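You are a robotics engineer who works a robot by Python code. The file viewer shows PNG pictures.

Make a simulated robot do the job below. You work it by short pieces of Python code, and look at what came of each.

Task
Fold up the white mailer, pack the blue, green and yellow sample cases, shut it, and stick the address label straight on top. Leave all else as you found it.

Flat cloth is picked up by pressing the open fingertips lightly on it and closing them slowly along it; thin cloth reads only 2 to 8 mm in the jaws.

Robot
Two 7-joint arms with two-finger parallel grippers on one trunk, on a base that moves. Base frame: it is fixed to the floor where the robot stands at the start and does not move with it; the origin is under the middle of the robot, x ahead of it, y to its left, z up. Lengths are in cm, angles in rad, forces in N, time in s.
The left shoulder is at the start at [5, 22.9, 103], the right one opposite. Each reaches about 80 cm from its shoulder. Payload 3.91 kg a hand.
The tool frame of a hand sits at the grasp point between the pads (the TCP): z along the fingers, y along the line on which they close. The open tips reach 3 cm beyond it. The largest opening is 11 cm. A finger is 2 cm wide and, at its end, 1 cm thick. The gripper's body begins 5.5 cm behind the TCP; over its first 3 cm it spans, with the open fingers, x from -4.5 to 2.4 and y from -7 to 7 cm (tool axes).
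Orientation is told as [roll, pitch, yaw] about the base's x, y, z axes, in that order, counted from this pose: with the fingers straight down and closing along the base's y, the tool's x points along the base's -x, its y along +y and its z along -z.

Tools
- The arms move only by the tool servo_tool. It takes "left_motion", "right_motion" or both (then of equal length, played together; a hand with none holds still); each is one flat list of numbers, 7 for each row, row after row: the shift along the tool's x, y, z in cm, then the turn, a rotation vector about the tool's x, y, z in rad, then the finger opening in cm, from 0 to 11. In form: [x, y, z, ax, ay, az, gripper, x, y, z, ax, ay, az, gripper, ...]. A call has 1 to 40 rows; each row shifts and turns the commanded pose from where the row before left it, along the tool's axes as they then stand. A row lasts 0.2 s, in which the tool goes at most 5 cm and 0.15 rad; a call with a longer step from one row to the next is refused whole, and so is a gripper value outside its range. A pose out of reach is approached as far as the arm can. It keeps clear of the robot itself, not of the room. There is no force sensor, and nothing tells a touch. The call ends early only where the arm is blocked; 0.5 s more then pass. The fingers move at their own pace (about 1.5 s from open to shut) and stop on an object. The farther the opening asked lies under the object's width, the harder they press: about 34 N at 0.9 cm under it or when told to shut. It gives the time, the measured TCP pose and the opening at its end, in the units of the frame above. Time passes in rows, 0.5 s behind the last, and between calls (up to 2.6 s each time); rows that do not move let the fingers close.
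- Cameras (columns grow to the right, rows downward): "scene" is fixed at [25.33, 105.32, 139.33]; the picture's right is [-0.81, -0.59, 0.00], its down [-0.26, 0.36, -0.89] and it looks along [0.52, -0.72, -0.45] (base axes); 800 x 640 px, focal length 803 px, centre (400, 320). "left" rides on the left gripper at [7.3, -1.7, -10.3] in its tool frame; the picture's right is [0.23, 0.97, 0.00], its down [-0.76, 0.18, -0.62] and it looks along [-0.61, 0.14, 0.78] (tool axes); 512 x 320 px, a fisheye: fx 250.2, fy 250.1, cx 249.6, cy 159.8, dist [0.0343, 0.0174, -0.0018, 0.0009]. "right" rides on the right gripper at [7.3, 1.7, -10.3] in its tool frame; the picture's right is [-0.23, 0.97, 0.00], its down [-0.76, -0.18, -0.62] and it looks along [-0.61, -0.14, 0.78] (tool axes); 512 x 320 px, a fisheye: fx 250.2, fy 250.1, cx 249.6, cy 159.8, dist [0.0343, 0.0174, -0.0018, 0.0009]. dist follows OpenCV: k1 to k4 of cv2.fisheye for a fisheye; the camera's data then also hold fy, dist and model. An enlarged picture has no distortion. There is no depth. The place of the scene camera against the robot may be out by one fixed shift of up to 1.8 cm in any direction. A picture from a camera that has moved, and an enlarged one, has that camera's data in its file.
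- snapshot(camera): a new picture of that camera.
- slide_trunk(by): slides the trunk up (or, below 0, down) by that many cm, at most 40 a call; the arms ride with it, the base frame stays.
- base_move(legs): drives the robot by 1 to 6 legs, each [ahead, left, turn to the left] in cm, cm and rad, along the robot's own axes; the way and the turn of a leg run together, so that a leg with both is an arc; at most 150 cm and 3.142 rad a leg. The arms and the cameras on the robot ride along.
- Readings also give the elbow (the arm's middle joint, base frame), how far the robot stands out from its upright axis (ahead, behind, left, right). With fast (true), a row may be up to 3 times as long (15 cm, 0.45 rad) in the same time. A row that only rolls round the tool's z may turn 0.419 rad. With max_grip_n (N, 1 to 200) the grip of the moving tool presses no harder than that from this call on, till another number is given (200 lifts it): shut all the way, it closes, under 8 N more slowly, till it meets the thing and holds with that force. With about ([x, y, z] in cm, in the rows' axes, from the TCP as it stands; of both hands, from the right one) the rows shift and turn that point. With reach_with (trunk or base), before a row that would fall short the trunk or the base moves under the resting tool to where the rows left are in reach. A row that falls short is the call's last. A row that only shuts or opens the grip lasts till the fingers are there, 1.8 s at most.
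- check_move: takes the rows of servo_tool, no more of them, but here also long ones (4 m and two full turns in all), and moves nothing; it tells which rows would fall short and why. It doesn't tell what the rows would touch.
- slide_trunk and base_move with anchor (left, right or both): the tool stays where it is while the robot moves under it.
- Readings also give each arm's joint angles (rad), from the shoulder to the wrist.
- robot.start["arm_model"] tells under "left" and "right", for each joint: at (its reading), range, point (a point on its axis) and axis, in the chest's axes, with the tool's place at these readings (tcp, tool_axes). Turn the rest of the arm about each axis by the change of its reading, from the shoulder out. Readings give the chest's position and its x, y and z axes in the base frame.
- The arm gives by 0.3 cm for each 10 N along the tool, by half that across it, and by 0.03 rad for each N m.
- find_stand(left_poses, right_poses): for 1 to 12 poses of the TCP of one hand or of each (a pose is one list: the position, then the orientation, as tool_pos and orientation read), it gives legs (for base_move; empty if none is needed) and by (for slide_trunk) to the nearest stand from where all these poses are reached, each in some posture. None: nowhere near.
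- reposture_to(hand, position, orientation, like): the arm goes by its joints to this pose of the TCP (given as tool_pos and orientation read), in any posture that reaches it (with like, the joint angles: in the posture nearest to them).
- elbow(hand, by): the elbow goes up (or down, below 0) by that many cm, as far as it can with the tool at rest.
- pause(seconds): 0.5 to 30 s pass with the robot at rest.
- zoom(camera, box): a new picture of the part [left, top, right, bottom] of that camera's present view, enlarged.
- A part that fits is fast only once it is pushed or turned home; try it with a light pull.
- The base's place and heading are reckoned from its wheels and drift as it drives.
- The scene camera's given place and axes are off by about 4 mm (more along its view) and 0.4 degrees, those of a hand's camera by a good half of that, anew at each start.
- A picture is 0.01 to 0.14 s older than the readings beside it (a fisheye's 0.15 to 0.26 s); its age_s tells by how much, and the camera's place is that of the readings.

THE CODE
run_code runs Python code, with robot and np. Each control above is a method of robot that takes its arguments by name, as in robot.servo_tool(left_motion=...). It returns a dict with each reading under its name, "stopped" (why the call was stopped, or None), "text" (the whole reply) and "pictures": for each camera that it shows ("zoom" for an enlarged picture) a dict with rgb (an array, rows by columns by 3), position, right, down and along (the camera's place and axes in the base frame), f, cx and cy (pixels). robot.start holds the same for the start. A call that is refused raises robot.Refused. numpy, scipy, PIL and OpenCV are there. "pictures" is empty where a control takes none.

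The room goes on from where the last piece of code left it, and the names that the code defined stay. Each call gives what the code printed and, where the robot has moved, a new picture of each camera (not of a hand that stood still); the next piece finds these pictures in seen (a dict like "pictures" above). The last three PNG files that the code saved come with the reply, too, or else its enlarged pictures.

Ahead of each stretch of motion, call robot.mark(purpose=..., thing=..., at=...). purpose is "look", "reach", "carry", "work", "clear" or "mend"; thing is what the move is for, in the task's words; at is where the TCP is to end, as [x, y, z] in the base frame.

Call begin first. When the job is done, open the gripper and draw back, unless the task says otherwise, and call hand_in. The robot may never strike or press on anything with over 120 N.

Request:
begin()

```text
The code runs in /workdir/runs/start0.
time: 0.0
left_tool_pos: [33.74, 42.24, 112.14]
left_orientation: [0.0, 0.001, 0.0]
left_width: 11.0
left_joint angles: [0.047, 2.168, 0.356, 1.637, 2.225, -1.869, 0.265]
left_elbow: [5.86, 48.26, 121.07]
right_tool_pos: [28.64, 2.93, 111.18]
right_orientation: [0.0, -0.001, 0.0]
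right_width: 10.99
right_joint angles: [1.991, 0.08, -1.079, 1.651, -1.059, 2.011, -1.346]
right_elbow: [32.84, -23.63, 116.41]
trunk travel left (down, up): [-25.0, 25.3]
robot x, y, heading: [-0.13, -0.05, 0.0]
stands out: [39.4, 29.5, 55.0, 29.5]
chest position: [0.01, -0.03, 102.96]
chest axes: [[1.0, 0.0, 0.0], [0.0, 1.0, 0.0], [0.0, 0.0, 1.0]]
at 0 s; pictures: scene, right, left
```

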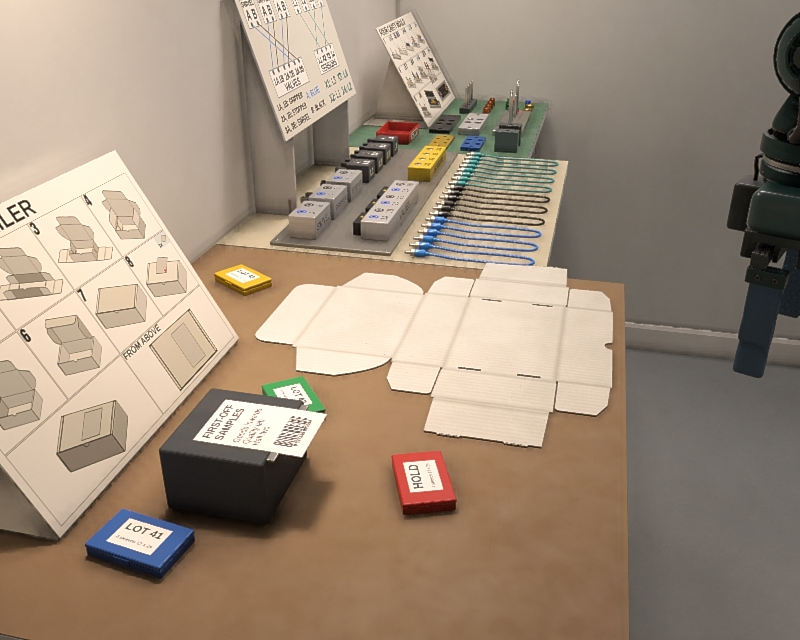

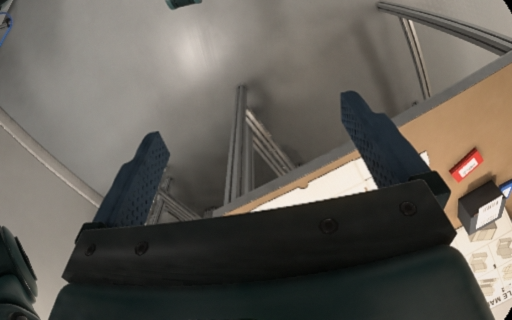

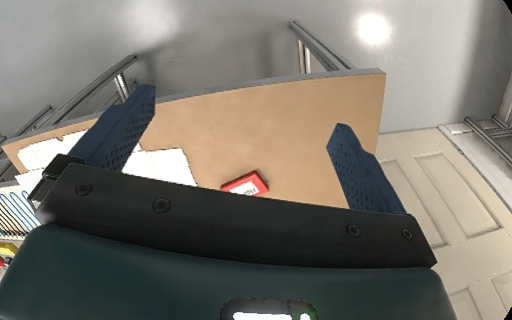

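```python
import numpy as np, cv2, os
from PIL import Image
print(robot.start.keys())
for k,v in robot.start.items():
    if k not in('pictures','text'): print(k,v)
for k,p in robot.start['pictures'].items():
    print(k,{a:b for a,b in p.items() if a!='rgb'})
def sv(r,name,key='zoom'):
    Image.fromarray(r['pictures'][key]['rgb']).save(name); return r['pictures'][key]
z1=sv(robot.zoom(camera='scene',box=[0,140,260,400]),'a.png')
z2=sv(robot.zoom(camera='scene',box=[0,300,260,560]),'b.png')
z3=sv(robot.zoom(camera='scene',box=[240,230,640,470]),'c.png')
print(z3['rgb'].shape,{a:b for a,b in z3.items() if a!='rgb'})
```

```text
dict_keys(['stopped', 'text', 'time', 'left_tool_pos', 'left_orientation', 'left_width', 'left_joint angles', 'left_elbow', 'right_tool_pos', 'right_orientation', 'right_width', 'right_joint angles', 'right_elbow', 'trunk travel left (down, up)', 'robot x, y, heading', 'stands out', 'chest position', 'chest axes', 'pictures', 'arm_model'])
stopped None
time 0.0
left_tool_pos [33.74, 42.24, 112.14]
left_orientation [0.0, 0.001, 0.0]
left_width 11.0
left_joint angles [0.047, 2.168, 0.356, 1.637, 2.225, -1.869, 0.265]
left_elbow [5.86, 48.26, 121.07]
right_tool_pos [28.64, 2.93, 111.18]
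right_orientation [0.0, -0.001, 0.0]
right_width 10.99
right_joint angles [1.991, 0.08, -1.079, 1.651, -1.059, 2.011, -1.346]
right_elbow [32.84, -23.63, 116.41]
trunk travel left (down, up) [-25.0, 25.3]
robot x, y, heading [-0.13, -0.05, 0.0]
stands out [39.4, 29.5, 55.0, 29.5]
chest position [0.01, -0.03, 102.96]
chest axes [[1.0, 0.0, 0.0], [0.0, 1.0, 0.0], [0.0, 0.0, 1.0]]
arm_model {'left': {'at': [0.04695, 2.16718, 0.35622, 1.63625, 2.22529, -1.8696, 0.26512], 'range': [[-1.15192, 2.96706], [-0.40143, 2.56563], [-2.56563, 2.56563], [0.03491, 2.51327], [-2.86234, 2.86234], [-2.00713, 2.00713], [-3.00197, 3.00197]], 'point': [[5.0, 16.46, 0.0], [5.0, 22.9, 0.0], [4.75, 30.59, 5.22], [6.03, 48.16, 18.06], [14.95, 47.39, 22.05], [33.77, 42.29, 28.06], [33.77, 42.29, 22.56]], 'axis': [[0.0, -1.0, 0.0], [0.9989, 0.0, 0.0469], [0.0264, -0.8274, -0.5611], [0.3847, 0.5264, -0.7582], [-0.9224, 0.2496, -0.2947], [-0.2612, -0.9653, 0.0002], [-0.0003, 0.0003, 1.0]], 'slides': [False, False, False, False, False, False, False], 'tcp': [33.77, 42.29, 9.06], 'tool_axes': [[-1.0, -0.0009, -0.0003], [-0.0009, 1.0, -0.0003], [0.0003, -0.0003, -1.0]]}, 'right': {'at': [1.9916, 0.07959, -1.07914, 1.65143, -1.05941, 2.00992, -1.346], 'range': [[-1.15192, 2.96706], [-0.40143, 2.56563], [-2.56563, 2.56563], [0.03491, 2.51327], [-2.86234, 2.86234], [-2.00713, 2.00713], [-3.00197, 3.00197]], 'point': [[5.0, -16.46, 0.0], [5.0, -22.9, 0.0], [13.46, -23.64, 3.79], [32.95, -23.61, 13.54], [32.8, -15.16, 18.51], [28.69, 2.84, 27.19], [28.69, 2.84, 21.69]], 'axis': [[0.0, -1.0, 0.0], [0.4085, 0.0, -0.9127], [0.9098, -0.0795, 0.4072], [-0.3944, -0.4706, 0.7893], [-0.2017, 0.8823, 0.4253], [-0.9748, -0.2229, 0.0], [0.0, 0.0001, -1.0]], 'slides': [False, False, False, False, False, False, False], 'tcp':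 [28.69, 2.85, 8.19], 'tool_axes': [[-1.0, 0.0001, 0.0], [0.0001, 1.0, 0.0001], [0.0, 0.0001, -1.0]]}}
scene {'position': array([ 25.33, 105.32, 139.33]), 'right': array([-0.8101, -0.5863,  0.    ]), 'down': array([-0.2632,  0.3637, -0.8936]), 'along': array([ 0.5238, -0.7239, -0.449 ]), 'f': 802.8, 'cx': 400.0, 'cy': 320.0, 'age_s': 0.091}
right {'position': array([ 21.36,   4.43, 121.49]), 'right': array([2.269e-01, 9.739e-01, 8.000e-04]), 'down': array([ 0.762 , -0.1781,  0.6226]), 'along': array([ 0.6065, -0.1406, -0.7826]), 'f': 250.2, 'cx': 249.6, 'cy': 159.8, 'fy': 250.1, 'dist': array([ 0.0343,  0.0174, -0.0018,  0.0009]), 'model': 'fisheye', 'age_s': 0.205}
left {'position': array([ 26.54,  40.7 , 122.46]), 'right': array([-2.290e-01,  9.734e-01, -4.000e-04]), 'down': array([0.7615, 0.1794, 0.6229]), 'along': array([ 0.6064,  0.1423, -0.7823]), 'f': 250.2, 'cx': 249.6, 'cy': 159.8, 'fy': 250.1, 'dist': array([ 0.0343,  0.0174, -0.0018,  0.0009]), 'model': 'fisheye', 'age_s': 0.174}
(640, 800, 3) {'position': array([ 25.33, 105.32, 139.33]), 'right': array([-0.8101, -0.5863,  0.    ]), 'down': array([-0.2632,  0.3637, -0.8936]), 'along': array([ 0.5238, -0.7239, -0.449 ]), 'f': 1605.7, 'cx': 320.0, 'cy': 260.0, 'age_s': 0.091}
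at 0 s; pictures: a.png, b.png, c.png
```

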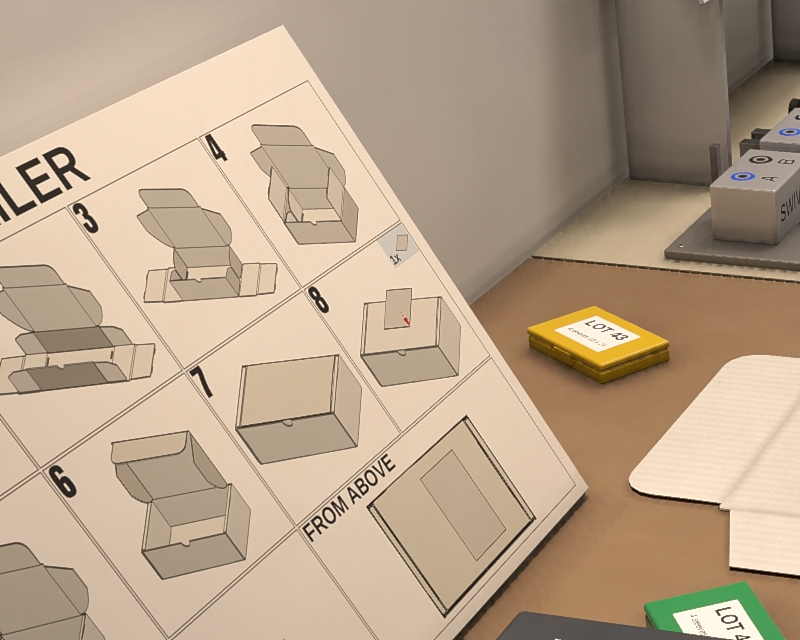

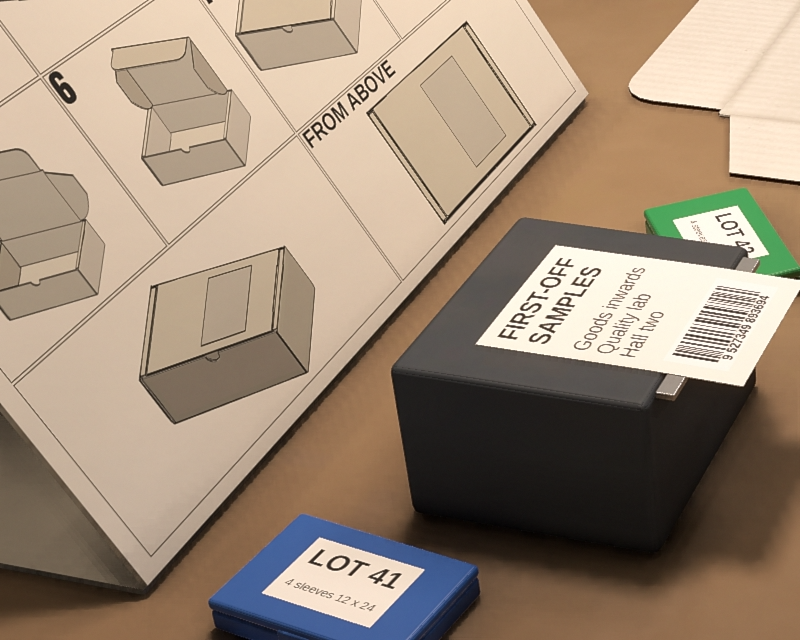

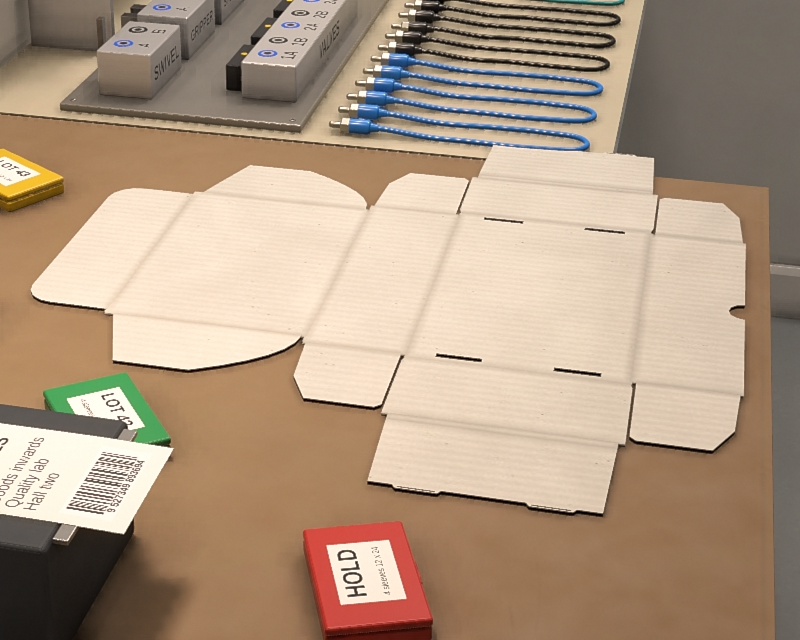

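```python
z1=sv(robot.zoom(camera='scene',box=[0,200,135,308]),'a.png')
z2=sv(robot.zoom(camera='scene',box=[70,170,205,278]),'b.png')
z3=sv(robot.zoom(camera='scene',box=[0,300,170,436]),'c.png')
```

```text
at 0 s; pictures: a.png, b.png, c.png
```

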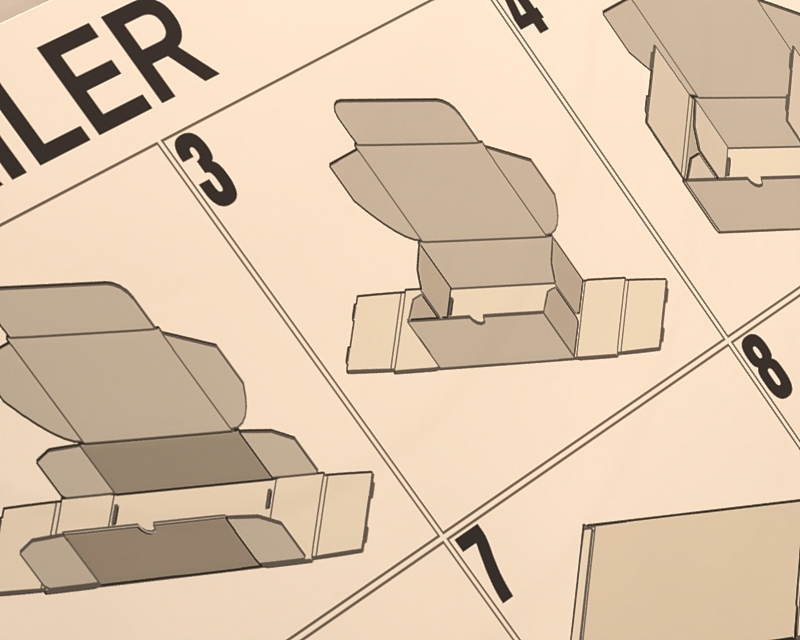

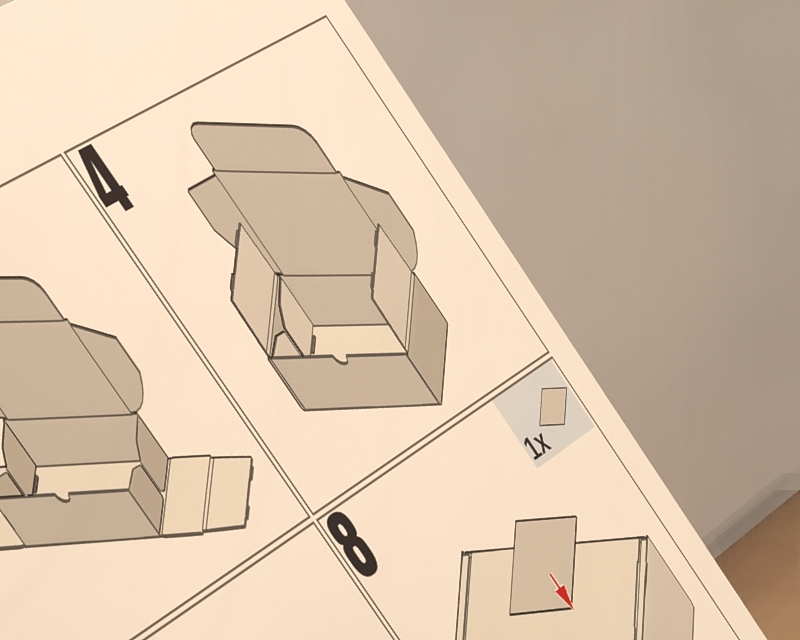

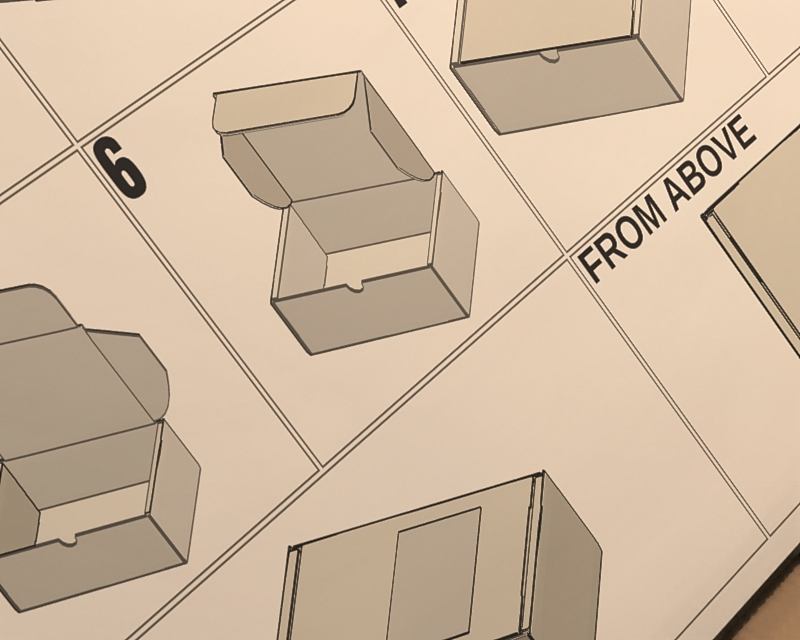

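```python
Z={}
Z['a']=sv(robot.zoom(camera='scene',box=[410,330,610,490]),'a.png')
Z['b']=sv(robot.zoom(camera='scene',box=[440,240,640,400]),'b.png')
Z['c']=sv(robot.zoom(camera='scene',box=[245,250,465,426]),'c.png')
for k in Z: print(Z[k]['f'],Z[k]['cx'],Z[k]['cy'])
```

```text
3211.3 -40.0 -40.0
3211.3 -160.0 320.0
2919.4 563.6 254.5
at 0 s; pictures: a.png, b.png, c.png
```

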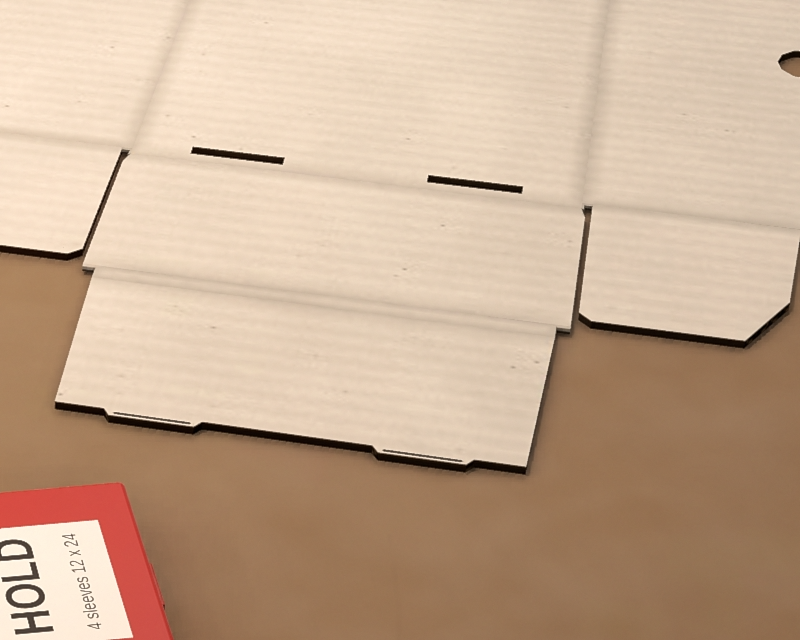

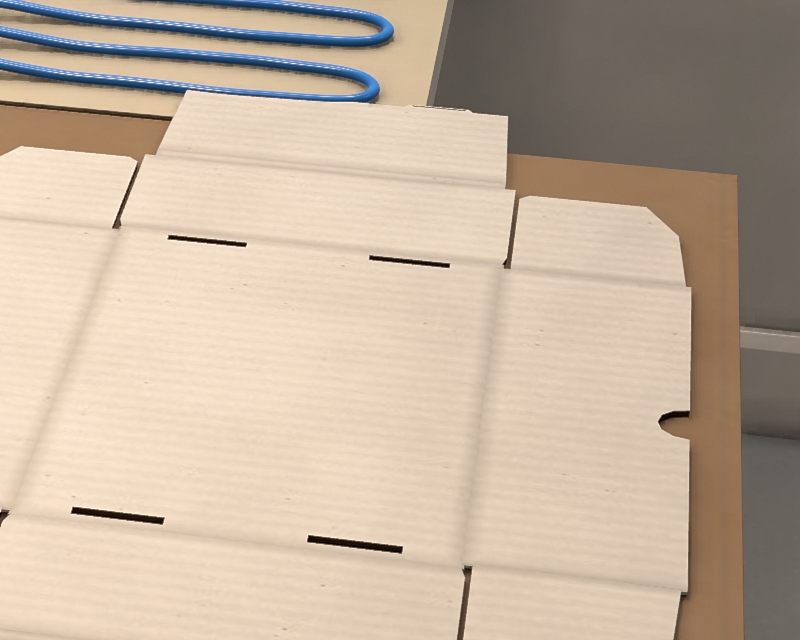

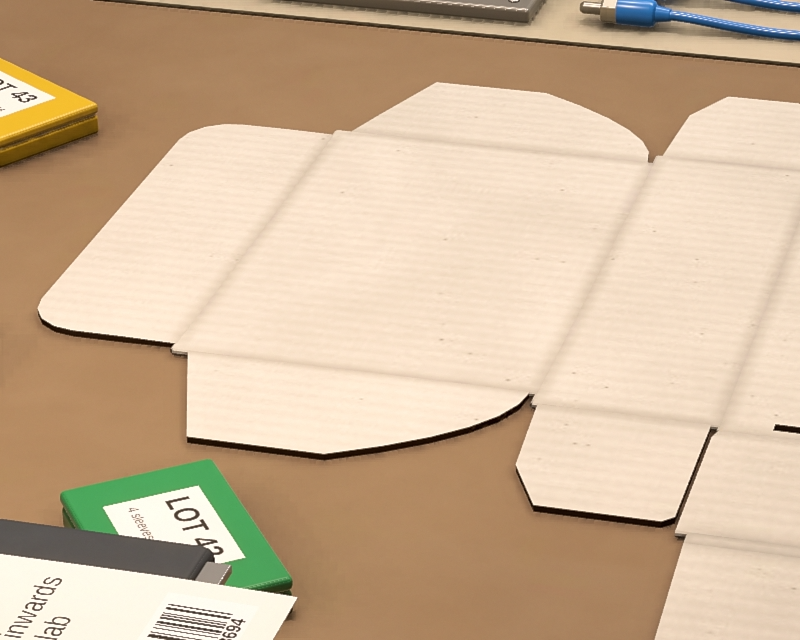

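```python
Z['l']=sv(robot.zoom(camera='left',box=[120,120,290,226]),'a.png')
Z['r']=sv(robot.zoom(camera='right',box=[230,130,400,236]),'b.png')
Z['r2']=sv(robot.zoom(camera='right',box=[400,130,512,250]),'c.png')
for k in ['l','r','r2']: print(k,Z[k]['rgb'].shape,{a:b for a,b in Z[k].items() if a!='rgb'})
```

```text
l (512, 512, 3) {'position': array([ 26.54,  40.7 , 122.46]), 'right': array([-2.290e-01,  9.734e-01, -4.000e-04]), 'down': array([0.7615, 0.1794, 0.6229]), 'along': array([ 0.6064,  0.1423, -0.7823]), 'f': 689.9, 'cx': 397.1, 'cy': 214.4, 'age_s': 0.174}
r (512, 512, 3) {'position': array([ 21.36,   4.43, 121.49]), 'right': array([2.269e-01, 9.739e-01, 8.000e-04]), 'down': array([ 0.762 , -0.1781,  0.6226]), 'along': array([ 0.6065, -0.1406, -0.7826]), 'f': 659.9, 'cx': 53.2, 'cy': 183.9, 'age_s': 0.205}
r2 (512, 512, 3) {'position': array([ 21.36,   4.43, 121.49]), 'right': array([2.269e-01, 9.739e-01, 8.000e-04]), 'down': array([ 0.762 , -0.1781,  0.6226]), 'along': array([ 0.6065, -0.1406, -0.7826]), 'f': 530.0, 'cx': -358.8, 'cy': 153.0, 'age_s': 0.205}
at 0 s; pictures: a.png, b.png, c.png
```

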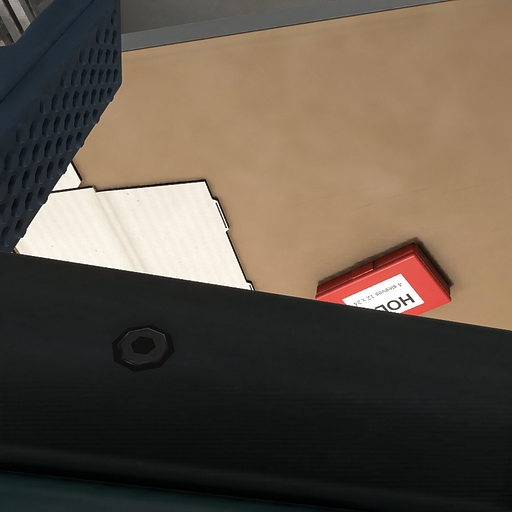

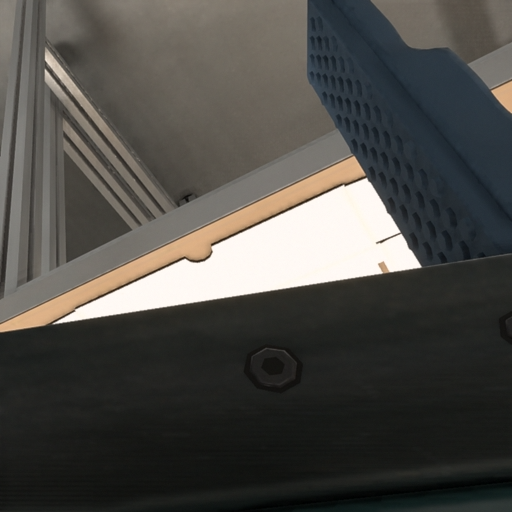

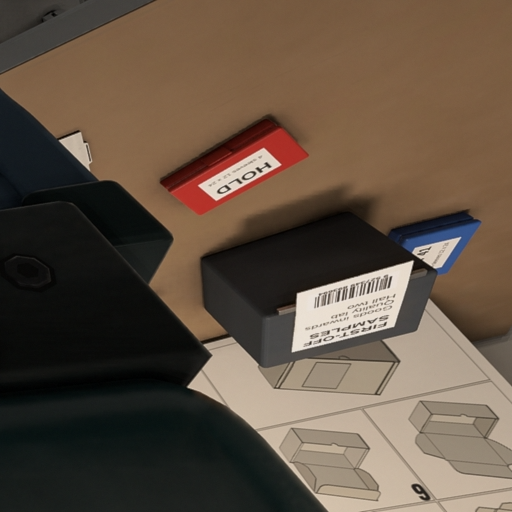

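```python
def ray(p,u,v):
    if p.get('model')=='fisheye':
        K=np.array([[p['f'],0,p['cx']],[0,p['fy'],p['cy']],[0,0,1.]])
        x,y=cv2.fisheye.undistortPoints(np.array([[[u,v]]],float),K,np.array(p['dist'],float))[0,0]
    else:
        x=(u-p['cx'])/p['f']; y=(v-p['cy'])/p['f']
    d=np.array(p['along'])+x*np.array(p['right'])+y*np.array(p['down'])
    return np.array(p['position'],float),d/np.linalg.norm(d)
def onz(p,u,v,z):
    o,d=ray(p,u,v); return o+d*(z-o[2])/d[2]
def tri(*obs):
    A=np.zeros((3,3));b=np.zeros(3);R=[]
    for p,u,v in obs:
        o,d=ray(p,u,v);M=np.eye(3)-np.outer(d,d);A+=M;b+=M@o;R.append((o,M))
    x=np.linalg.solve(A,b)
    return x,[float(np.linalg.norm(M@(x-o))) for o,M in R]
def proj(p,X):
    X=np.atleast_2d(np.array(X,float))-p['position']
    c=np.stack([X@p['right'],X@p['down'],X@p['along']],1)
    if p.get('model')=='fisheye':
        r=np.hypot(c[:,0],c[:,1]);th=np.arctan2(r,c[:,2]);k=p['dist']
        td=th*(1+k[0]*th**2+k[1]*th**4+k[2]*th**6+k[3]*th**8)
        return np.stack([p['cx']+p['f']*td*c[:,0]/np.maximum(r,1e-9),p['cy']+p['fy']*td*c[:,1]/np.maximum(r,1e-9)],1)
    return np.stack([p['cx']+p['f']*c[:,0]/c[:,2],p['cy']+p['f']*c[:,1]/c[:,2]],1)
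np.set_printoptions(precision=2,suppress=True,linewidth=150)
S0=robot.start['pictures']['scene']
print('inner corner',tri((Z['a'],527,466),(Z['l'],205,181),(Z['r2'],80,132)))
print('inner corner LR',tri((Z['l'],205,181),(Z['r2'],80,132)))
print('inner corner SL',tri((Z['a'],527,466),(Z['l'],205,181)))
print('shoulder',tri((Z['a'],571,329),(Z['l'],93,188)))
print('notch',tri((Z['b'],659,420),(Z['r'],201,261)))
print('front corner L',tri((Z['b'],688,592),(Z['r'],345,186)))
print('front corner R',tri((Z['b'],691,288),(Z['r'],75,310)))
Z['red']=sv(robot.zoom(camera='scene',box=[360,420,495,528]),'a.png')
Z['lab']=sv(robot.zoom(camera='scene',box=[150,370,350,530]),'b.png')
Z['blue']=sv(robot.zoom(camera='scene',box=[70,490,205,598]),'c.png')
```

```text
inner corner (array([56.04, 34.61, 85.08]), [0.4481493329852297, 0.3832420406669046, 0.25982293633179987])
inner corner LR (array([55.41, 34.44, 85.49]), [0.039469856748190806, 0.039469856748206765])
inner corner SL (array([56.42, 34.22, 84.65]), [0.3222359185255527, 0.32223591852552014])
shoulder (array([58.75, 26.79, 84.56]), [0.2446279994222753, 0.24462799942227947])
notch (array([60.27,  7.33, 84.9 ]), [0.29442178457490686, 0.2944217845748844])
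front corner L (array([54.78, 17.96, 85.09]), [0.2503213125638669, 0.2503213125638782])
front corner R (array([63.62, -3.5 , 84.89]), [0.23811222689465775, 0.23811222689465256])
at 0 s; pictures: a.png, b.png, c.png
```

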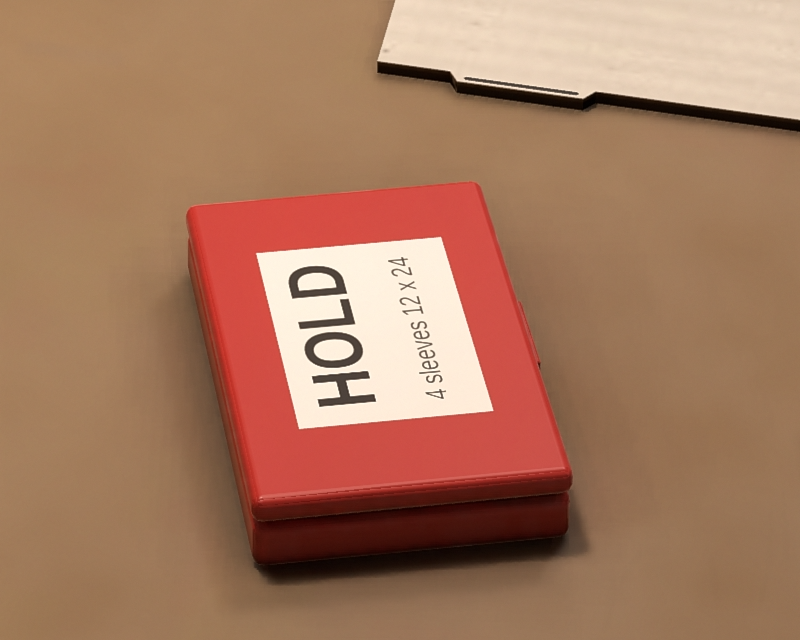

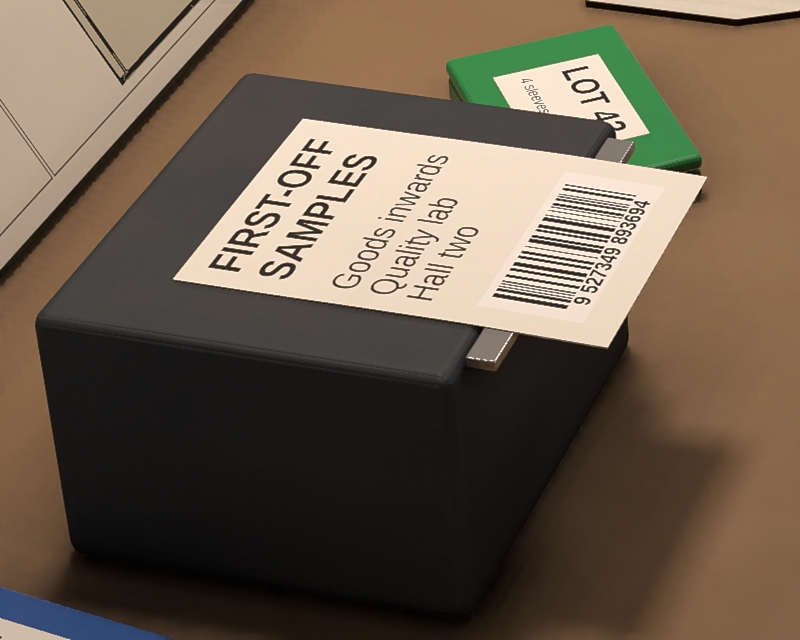

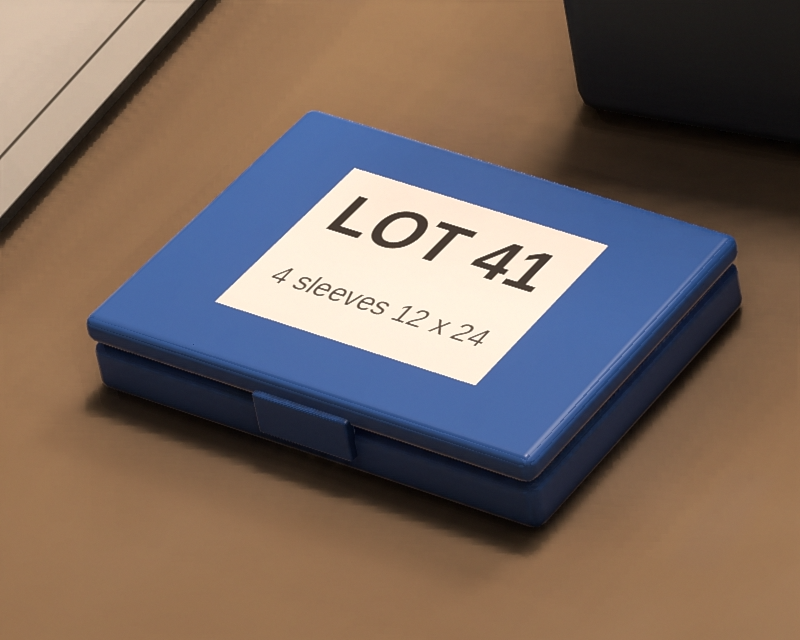

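```python
zt=85.2
pts={'baseFL':('a',587,207),'baseBL':('a',126,151),'outFL':('a',571,329),'outBL':('a',83,267),'inFL0':('a',556,328),'inBL0':('a',94,269),'inFL':('a',527,466),'inBL':('a',55,402),
'slotL1a':('a',192,150),'slotL1b':('a',284,160),'slotL2a':('a',428,179),'slotL2b':('a',522,189),
'tabL1a':('a',108,416),'tabL1b':('a',194,427),'tabL2a':('a',377,453),'tabL2b':('a',467,465),
'earFL1':('a',580,313),'earFL2':('a',591,322),'earFL3':('a',745,341),'earFL4':('a',790,303),
'baseFR':('b',508,267),'baseBR':('b',117,227),'baseFL2':('b',467,568),'frontL':('b',688,592),'frontR':('b',691,288),'notch':('b',659,420),
'outFR':('b',515,190),'outBR':('b',146,155),'inFR':('b',508,116),'inBR':('b',187,91),
'slotR1a':('b',168,237),'slotR1b':('b',246,244),'slotR2a':('b',370,257),'slotR2b':('b',449,265),
'backTopL':('c',533,403),'backTopR':('c',657,156),'lidBL':('c',530,393),'lidBR':('c',648,161),'lidFL':('c',172,349),'lidFR':('c',335,130),
'dustL0':('c',188,352),'dustL1':('c',188,437),'dustL2':('c',325,454),'dustR1':('c',437,83),'dustR2':('c',545,93),
'tuckL':('c',38,310),'tuckR':('c',190,131),'tuckL0':('c',175,343),'earBL1':('c',516,466),'earBL2':('c',533,506),'earBL3':('c',662,521)}
W={k:onz(Z[c],u,v,zt) for k,(c,u,v) in pts.items()}
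o=(W['baseFL']+W['baseBL']+W['baseFR']+W['baseBR'])/4
ey=(W['inFL']+W['inBL']-W['inFR']-W['inBR']);ey/=np.linalg.norm(ey)
ex=(W['lidFL']+W['lidFR']-W['frontL']-W['frontR']);ex/=np.linalg.norm(ex)
print(o,np.degrees(np.arctan2(ex[1],ex[0])),np.degrees(np.arctan2(ey[1],ey[0])))
ex0=np.array([ey[1],-ey[0],0])
for k in W: print(k,W[k][:2],np.array([(W[k]-o)@ex0,(W[k]-o)@ey]))
def topview(p,z,x0,x1,y0,y1,s=8):
    xs=np.arange(x1,x0,-1/s);ys=np.arange(y1,y0,-1/s)
    X,Y=np.meshgrid(xs,ys,indexing='ij')
    uv=proj(p,np.stack([X.ravel(),Y.ravel(),np.full(X.size,z)],1)).astype(np.float32)
    im=cv2.remap(p['rgb'],uv[:,0].reshape(X.shape),uv[:,1].reshape(X.shape),cv2.INTER_CUBIC)
    for x in range(int(np.ceil(x0/10))*10,int(x1),10):
        r=int((x1-x)*s);cv2.line(im,(0,r),(im.shape[1],r),(0,255,255),1);cv2.putText(im,str(x),(2,r-2),0,.4,(255,0,0),1)
    for y in range(int(np.ceil(y0/10))*10,int(y1),10):
        c=int((y1-y)*s);cv2.line(im,(c,0),(c,im.shape[0]),(0,255,255),1);cv2.putText(im,str(y),(c+2,12),0,.4,(255,0,0),1)
    return im
Image.fromarray(topview(S0,85,30,135,-30,90,8)).save('a.png')
```

```text
[72.89 12.74 85.2 ] 22.02036594828644 112.31498814519445
baseFL [61.44 20.59] [-7.61 11.61]
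baseBL [75.59 26.35] [ 7.67 11.56]
outFL [58.63 27.45] [-7.61 19.02]
outBL [72.69 33.25] [ 7.6  19.04]
inFL0 [59.03 27.67] [-7.16 19.07]
inBL0 [72.35 33.14] [ 7.24 19.08]
inFL [56.47 34.64] [-6.88 26.5 ]
inBL [69.2  39.91] [ 6.9  26.53]
slotL1a [73.83 25.  ] [ 5.52 10.98]
slotL1b [70.99 23.76] [ 2.42 10.91]
slotL2a [66.49 22.04] [-2.39 11.03]
slotL2b [63.68 20.8 ] [-5.46 10.95]
tabL1a [67.54 39.59] [ 5.25 26.87]
tabL1b [65.21 38.59] [ 2.7  26.83]
tabL2a [60.25 36.6 ] [-2.63 26.87]
tabL2b [57.88 35.6 ] [-5.21 26.85]
earFL1 [58.81 26.47] [-7.81 18.05]
earFL2 [58.31 26.73] [-8.18 18.48]
earFL3 [54.06 24.95] [-12.79  18.45]
earFL4 [53.8  22.14] [-14.1   15.95]
baseFR [70.16 -0.87] [ -7.7  -11.55]
baseBR [84.38  4.89] [  7.64 -11.62]
baseFL2 [61.41 20.65] [-7.62 11.67]
frontL [55.   17.84] [-14.62  11.51]
frontR [63.67 -3.27] [-14.61 -11.32]
notch [60.41  7.45] [-13.56  -0.15]
outFR [73.08 -7.69] [ -7.58 -18.97]
outBR [87.12 -1.9 ] [  7.6  -18.95]
inFR [ 76.67 -14.6 ] [ -6.89 -26.73]
inBR [89.26 -8.93] [  6.91 -26.26]
slotR1a [82.25  4.51] [  5.53 -11.17]
slotR1b [79.43  3.27] [  2.45 -11.25]
slotR2a [74.92  1.47] [ -2.41 -11.2 ]
slotR2b [72.09  0.31] [ -5.46 -11.19]
backTopL [82.14 28.77] [14.64 11.32]
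backTopR [90.82  7.76] [ 14.69 -11.42]
lidBL [82.68 28.22] [14.93 10.6 ]
lidBR [90.85  8.43] [ 14.97 -10.81]
lidFL [96.   33.57] [29.28 10.5 ]
lidFR [104.17  13.96] [ 29.4  -10.75]
dustL0 [95.33 33.39] [28.6  10.58]
dustL1 [90.9  38.23] [26.34 16.74]
dustL2 [86.04 36.22] [21.07 16.73]
dustR1 [103.74   7.05] [ 26.38 -16.98]
dustR2 [98.96  5.03] [ 21.19 -17.03]
tuckL [102.54  34.3 ] [35.61  8.68]
tuckR [109.4   17.88] [35.72 -9.11]
tuckL0 [96.24 33.14] [29.34 10.01]
earBL1 [79.9  32.83] [14.11 15.92]
earBL2 [77.78 34.68] [12.85 18.44]
earBL3 [73.53 32.84] [ 8.22 18.35]
at 0 s; pictures: a.png
```

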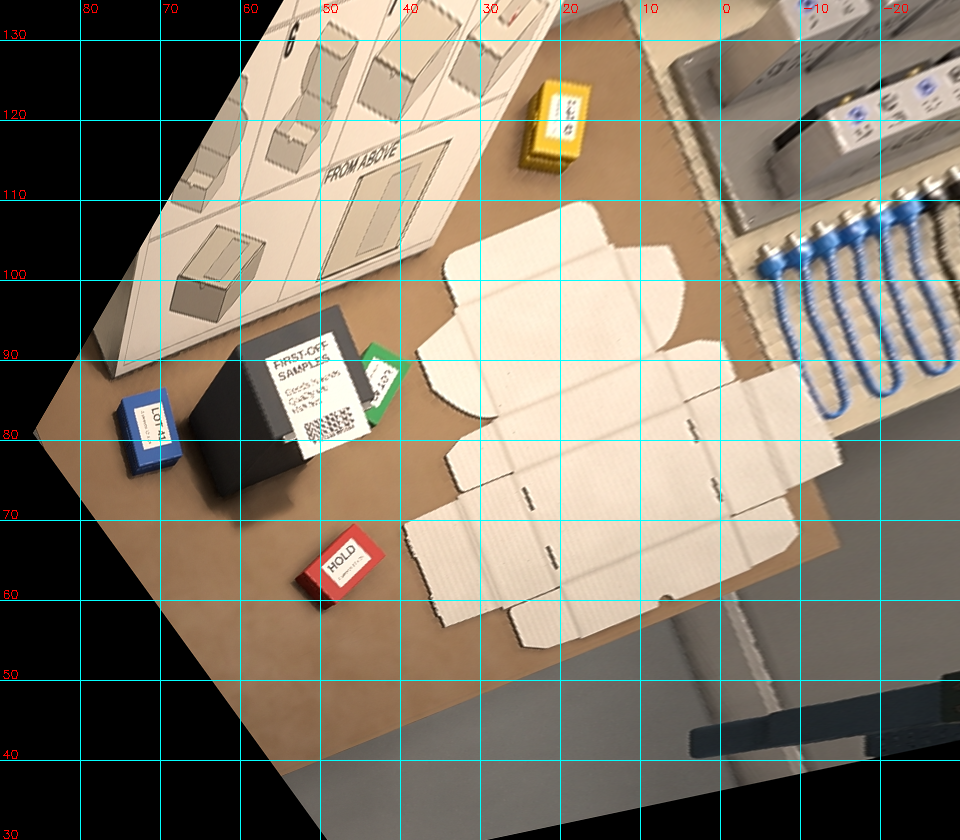

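```python
Z['g']=sv(robot.zoom(camera='scene',box=[560,150,800,390]),'a.png')
Z['e']=sv(robot.zoom(camera='scene',box=[400,215,640,330]),'b.png')
Z['y']=sv(robot.zoom(camera='scene',box=[185,225,320,333]),'c.png')
def bf(P): 
    P=np.array(P); return np.array([(P-o)@ex0,(P-o)@ey,P[2]])
for n,(u,v) in {'tabcornerFR':(624,283),'edgeF1':(628,630),'edgeR':(230,246),'edgeR2':(450,266),'nbFL':(552,265),'nbFR':(569,161)}.items():
    print(n,onz(S0,u,v,84.9),bf(onz(S0,u,v,84.9)))
```

```text
tabcornerFR [ 66.69 -15.37  84.9 ] [-16.41 -23.65  84.9 ]
edgeF1 [38.5  53.91 84.9 ] [-16.19  51.15  84.9 ]
edgeR [132.16  11.3   84.9 ] [ 54.29 -23.84  84.9 ]
edgeR2 [94.06 -4.53 84.9 ] [ 13.02 -24.02  84.9 ]
nbFL [ 79.85 -15.37  84.9 ] [ -4.23 -28.65  84.9 ]
nbFR [106.45 -78.64  84.9 ] [ -3.66 -97.28  84.9 ]
at 0 s; pictures: a.png, b.png, c.png
```

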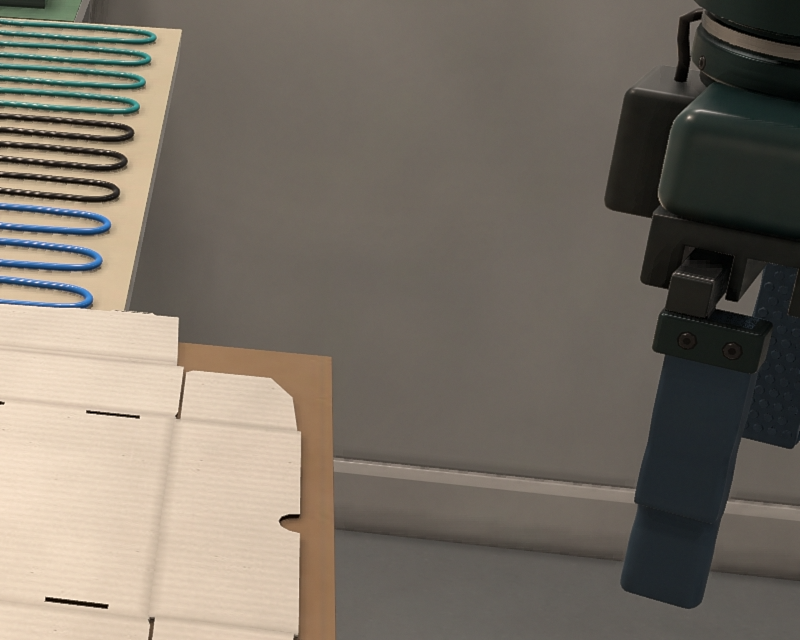

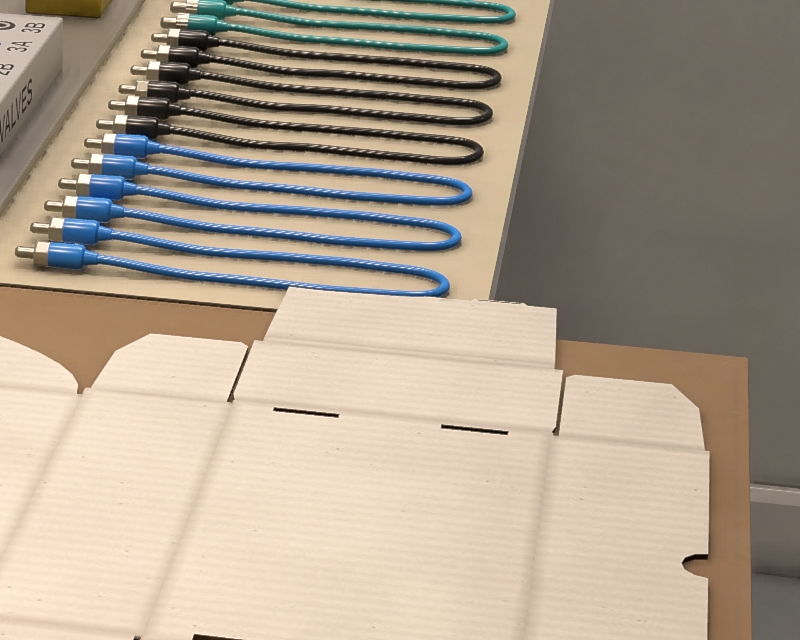

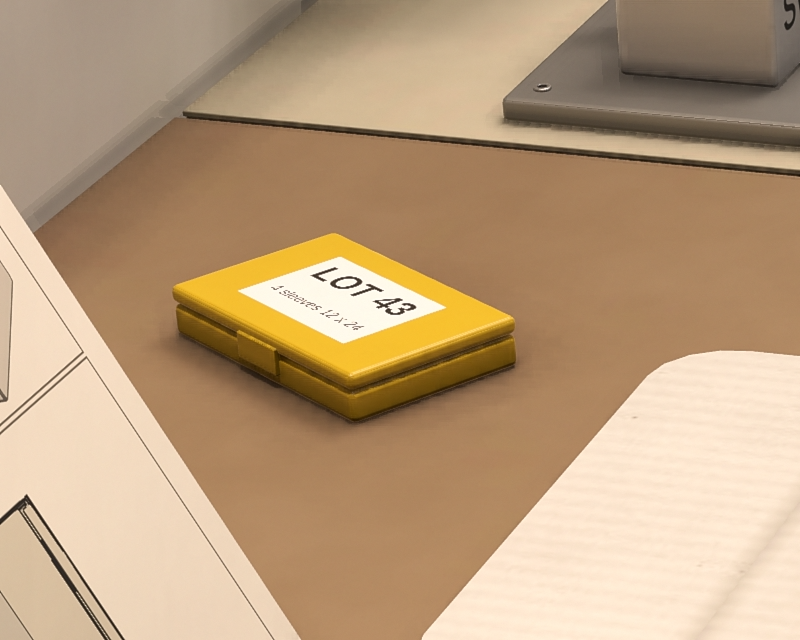

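```python
from scipy.spatial.transform import Rotation as Rot
R0=np.diag([-1.,1,-1])
def o2R(o_): return Rot.from_euler('xyz',o_).as_matrix()@R0
def R2o(R): return Rot.from_matrix(R@R0.T).as_euler('xyz')
def onplane(p,u,v,P,n):
    o_,d=ray(p,u,v); n=np.array(n,float); return o_+d*((np.array(P)-o_)@n)/(d@n)
T=np.array(robot.start['left_tool_pos']);RL=o2R(robot.start['left_orientation'])
for n,(u,v,y) in {'tipL':(621,588,6.5),'tipR':(700,608,6.5),'stepL':(636,502,7.0),'stepR':(722,523,7.0),'topL':(662,355,7),'topR':(755,375,7),'blkBL':(653,348,7.3),'blkBR':(760,372,7.3),'blkTL':(660,312,7.3),'blkTR':(768,335,7.3),'railBL':(640,283,5.5),'railTL':(653,218,5.5),'bodyBL':(660,200,5.5),'bodyTL':(675,110,5.5),'boxBL':(605,205,2),'boxTL':(625,90,2)}.items():
    P=onplane(Z['g'],u,v,T+[0,y,0],[0,1,0]);print(n,RL.T@(P-T))
za=sv(robot.zoom(camera='left',box=[20,70,180,230]),'a.png')
zb=sv(robot.zoom(camera='left',box=[300,110,460,270]),'b.png')
print({a:b for a,b in za.items() if a!='rgb'});print({a:b for a,b in zb.items() if a!='rgb'})
```

```text
tipL [-1.86  6.5   3.09]
tipR [0.24 6.5  3.  ]
stepL [-1.86  7.    0.14]
stepR [0.36 7.   0.09]
topL [-1.98  7.   -4.2 ]
topR [ 0.32  7.   -4.23]
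blkBL [-2.18  7.3  -4.45]
blkBR [ 0.46  7.3  -4.47]
blkTL [-2.19  7.3  -5.47]
blkTR [ 0.44  7.3  -5.49]
railBL [-3.18  5.5  -5.46]
railTL [-3.19  5.5  -7.31]
bodyBL [-3.11  5.5  -7.83]
bodyTL [ -3.19   5.5  -10.27]
boxBL [-5.23  2.   -6.2 ]
boxTL [-5.28  2.   -9.56]
{'position': array([ 26.54,  40.7 , 122.46]), 'right': array([-0.23,  0.97, -0.  ]), 'down': array([0.76, 0.18, 0.62]), 'along': array([ 0.61,  0.14, -0.78]), 'f': 511.3, 'cx': 657.5, 'cy': 286.0, 'age_s': 0.174}
{'position': array([ 26.54,  40.7 , 122.46]), 'right': array([-0.23,  0.97, -0.  ]), 'down': array([0.76, 0.18, 0.62]), 'along': array([ 0.61,  0.14, -0.78]), 'f': 544.0, 'cx': -111.4, 'cy': 162.1, 'age_s': 0.174}
at 0 s; pictures: a.png, b.png
```

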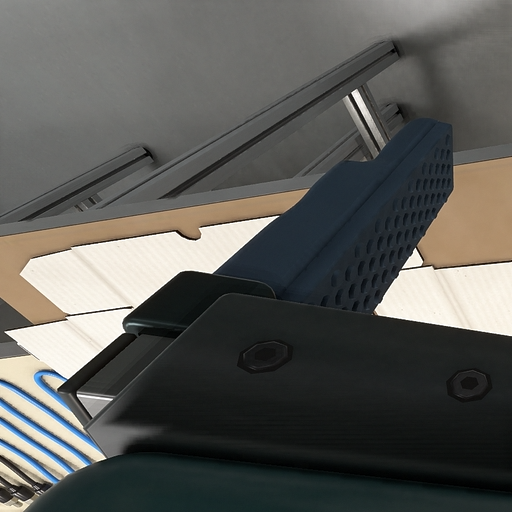

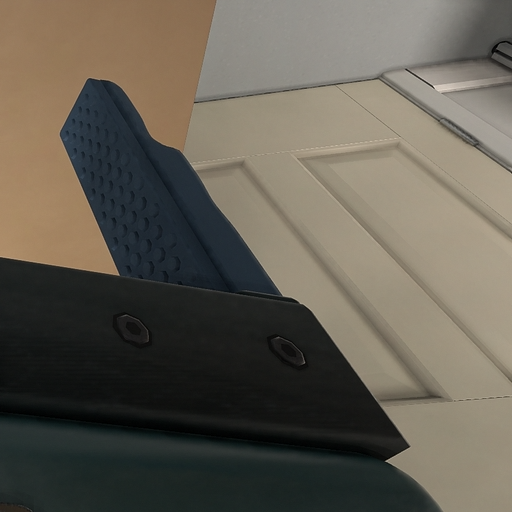

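```python
for n,(p,u,v) in {'in_tip':(zb,88,79),'out_tip':(zb,108,80),'out1':(zb,126,92),'out2':(zb,152,139),'out3':(zb,183,152),'out4':(zb,218,208),'out5':(zb,280,294),'in5':(zb,222,290),
 'a_in_tip':(za,451,124),'a_out_tip':(za,421,117),'a1':(za,402,128),'a2':(za,375,160),'a3':(za,340,162),'a4':(za,215,272),'a_in':(za,352,308)}.items():
    P=onplane(p,u,v,T+RL@[1.05,0,0],RL[:,0]);print(n,RL.T@(P-T))
for n,(p,u,v) in {'railc':(zb,307,305),'rail2':(zb,410,447),'a_railc':(za,228,293),'a_r2':(za,85,428)}.items():
    P=onplane(p,u,v,T+RL@[2.4,0,0],RL[:,0]);print(n,RL.T@(P-T))
AM=robot.start['arm_model']
def fk(h,q,full=False):
    m=AM[h];R=np.eye(3);t=np.zeros(3);pts=[];ax=[]
    for i in range(7):
        a=np.array(m['axis'][i]);a=a/np.linalg.norm(a);p=np.array(m['point'][i])
        pts.append(R@p+t);ax.append(R@a)
        Ri=Rot.from_rotvec(a*(q[i]-m['at'][i])).as_matrix()
        t=R@(p-Ri@p)+t;R=R@Ri
    P=R@np.array(m['tcp'])+t;RR=R@np.array(m['tool_axes']).T
    return (P,RR,np.array(pts),np.array(ax)) if full else (P,RR)
for h in AM:
    P,RR,pt,ax=fk(h,np.zeros(7),True);print(h,P,'\n',RR,'\n',pt,'\n',ax)
Image.fromarray(cv2.resize(robot.start['pictures']['right']['rgb'],None,fx=2,fy=2,interpolation=cv2.INTER_CUBIC)).save('a.png')
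Image.fromarray(cv2.resize(robot.start['pictures']['left']['rgb'],None,fx=2,fy=2,interpolation=cv2.INTER_CUBIC)).save('b.png')
```

```text
in_tip [1.05 5.6  2.96]
out_tip [1.05 6.28 3.18]
out1 [1.05 6.65 2.67]
out2 [1.05 6.51 0.42]
out3 [1.05 7.2  0.11]
out4 [ 1.05  7.1  -1.88]
out5 [ 1.05  7.17 -4.11]
in5 [ 1.05  5.91 -4.25]
a_in_tip [ 1.05 -5.67  2.84]
a_out_tip [ 1.05 -6.44  2.87]
a1 [ 1.05 -6.6   2.02]
a2 [ 1.05 -6.5   0.23]
a3 [ 1.05 -7.05 -0.14]
a4 [ 1.05 -7.08 -4.04]
a_in [ 1.05 -4.96 -4.33]
railc [ 2.4   5.61 -5.6 ]
rail2 [ 2.4   5.61 -7.52]
a_railc [ 2.4  -5.54 -5.72]
a_r2 [ 2.4  -5.56 -7.59]
left [  4.99  22.9  -80.  ] 
 [[-1. -0.  0.]
 [-0.  1.  0.]
 [-0.  0. -1.]] 
 [[  5.    16.46   0.  ]
 [  5.    22.9    0.  ]
 [  4.99  22.9   -9.3 ]
 [  7.    22.9  -31.  ]
 [  5.    22.9  -40.6 ]
 [  5.    22.89 -61.  ]
 [  4.99  22.89 -66.5 ]] 
 [[ 0. -1.  0.]
 [ 1.  0. -0.]
 [ 0. -0.  1.]
 [-0. -1. -0.]
 [-0.  0.  1.]
 [ 0. -1. -0.]
 [-0. -0.  1.]]
right [  5.   -22.89 -80.  ] 
 [[-1.  0.  0.]
 [ 0.  1. -0.]
 [-0. -0. -1.]] 
 [[  5.   -16.46   0.  ]
 [  5.   -22.9    0.  ]
 [  5.   -22.9   -9.3 ]
 [  7.   -22.9  -31.  ]
 [  5.   -22.9  -40.6 ]
 [  5.   -22.9  -61.  ]
 [  5.   -22.9  -66.5 ]] 
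 [[ 0. -1.  0.]
 [-1.  0. -0.]
 [ 0.  0. -1.]
 [-0. -1.  0.]
 [-0. -0. -1.]
 [ 0. -1.  0.]
 [ 0. -0. -1.]]
at 0 s; pictures: a.png, b.png
```

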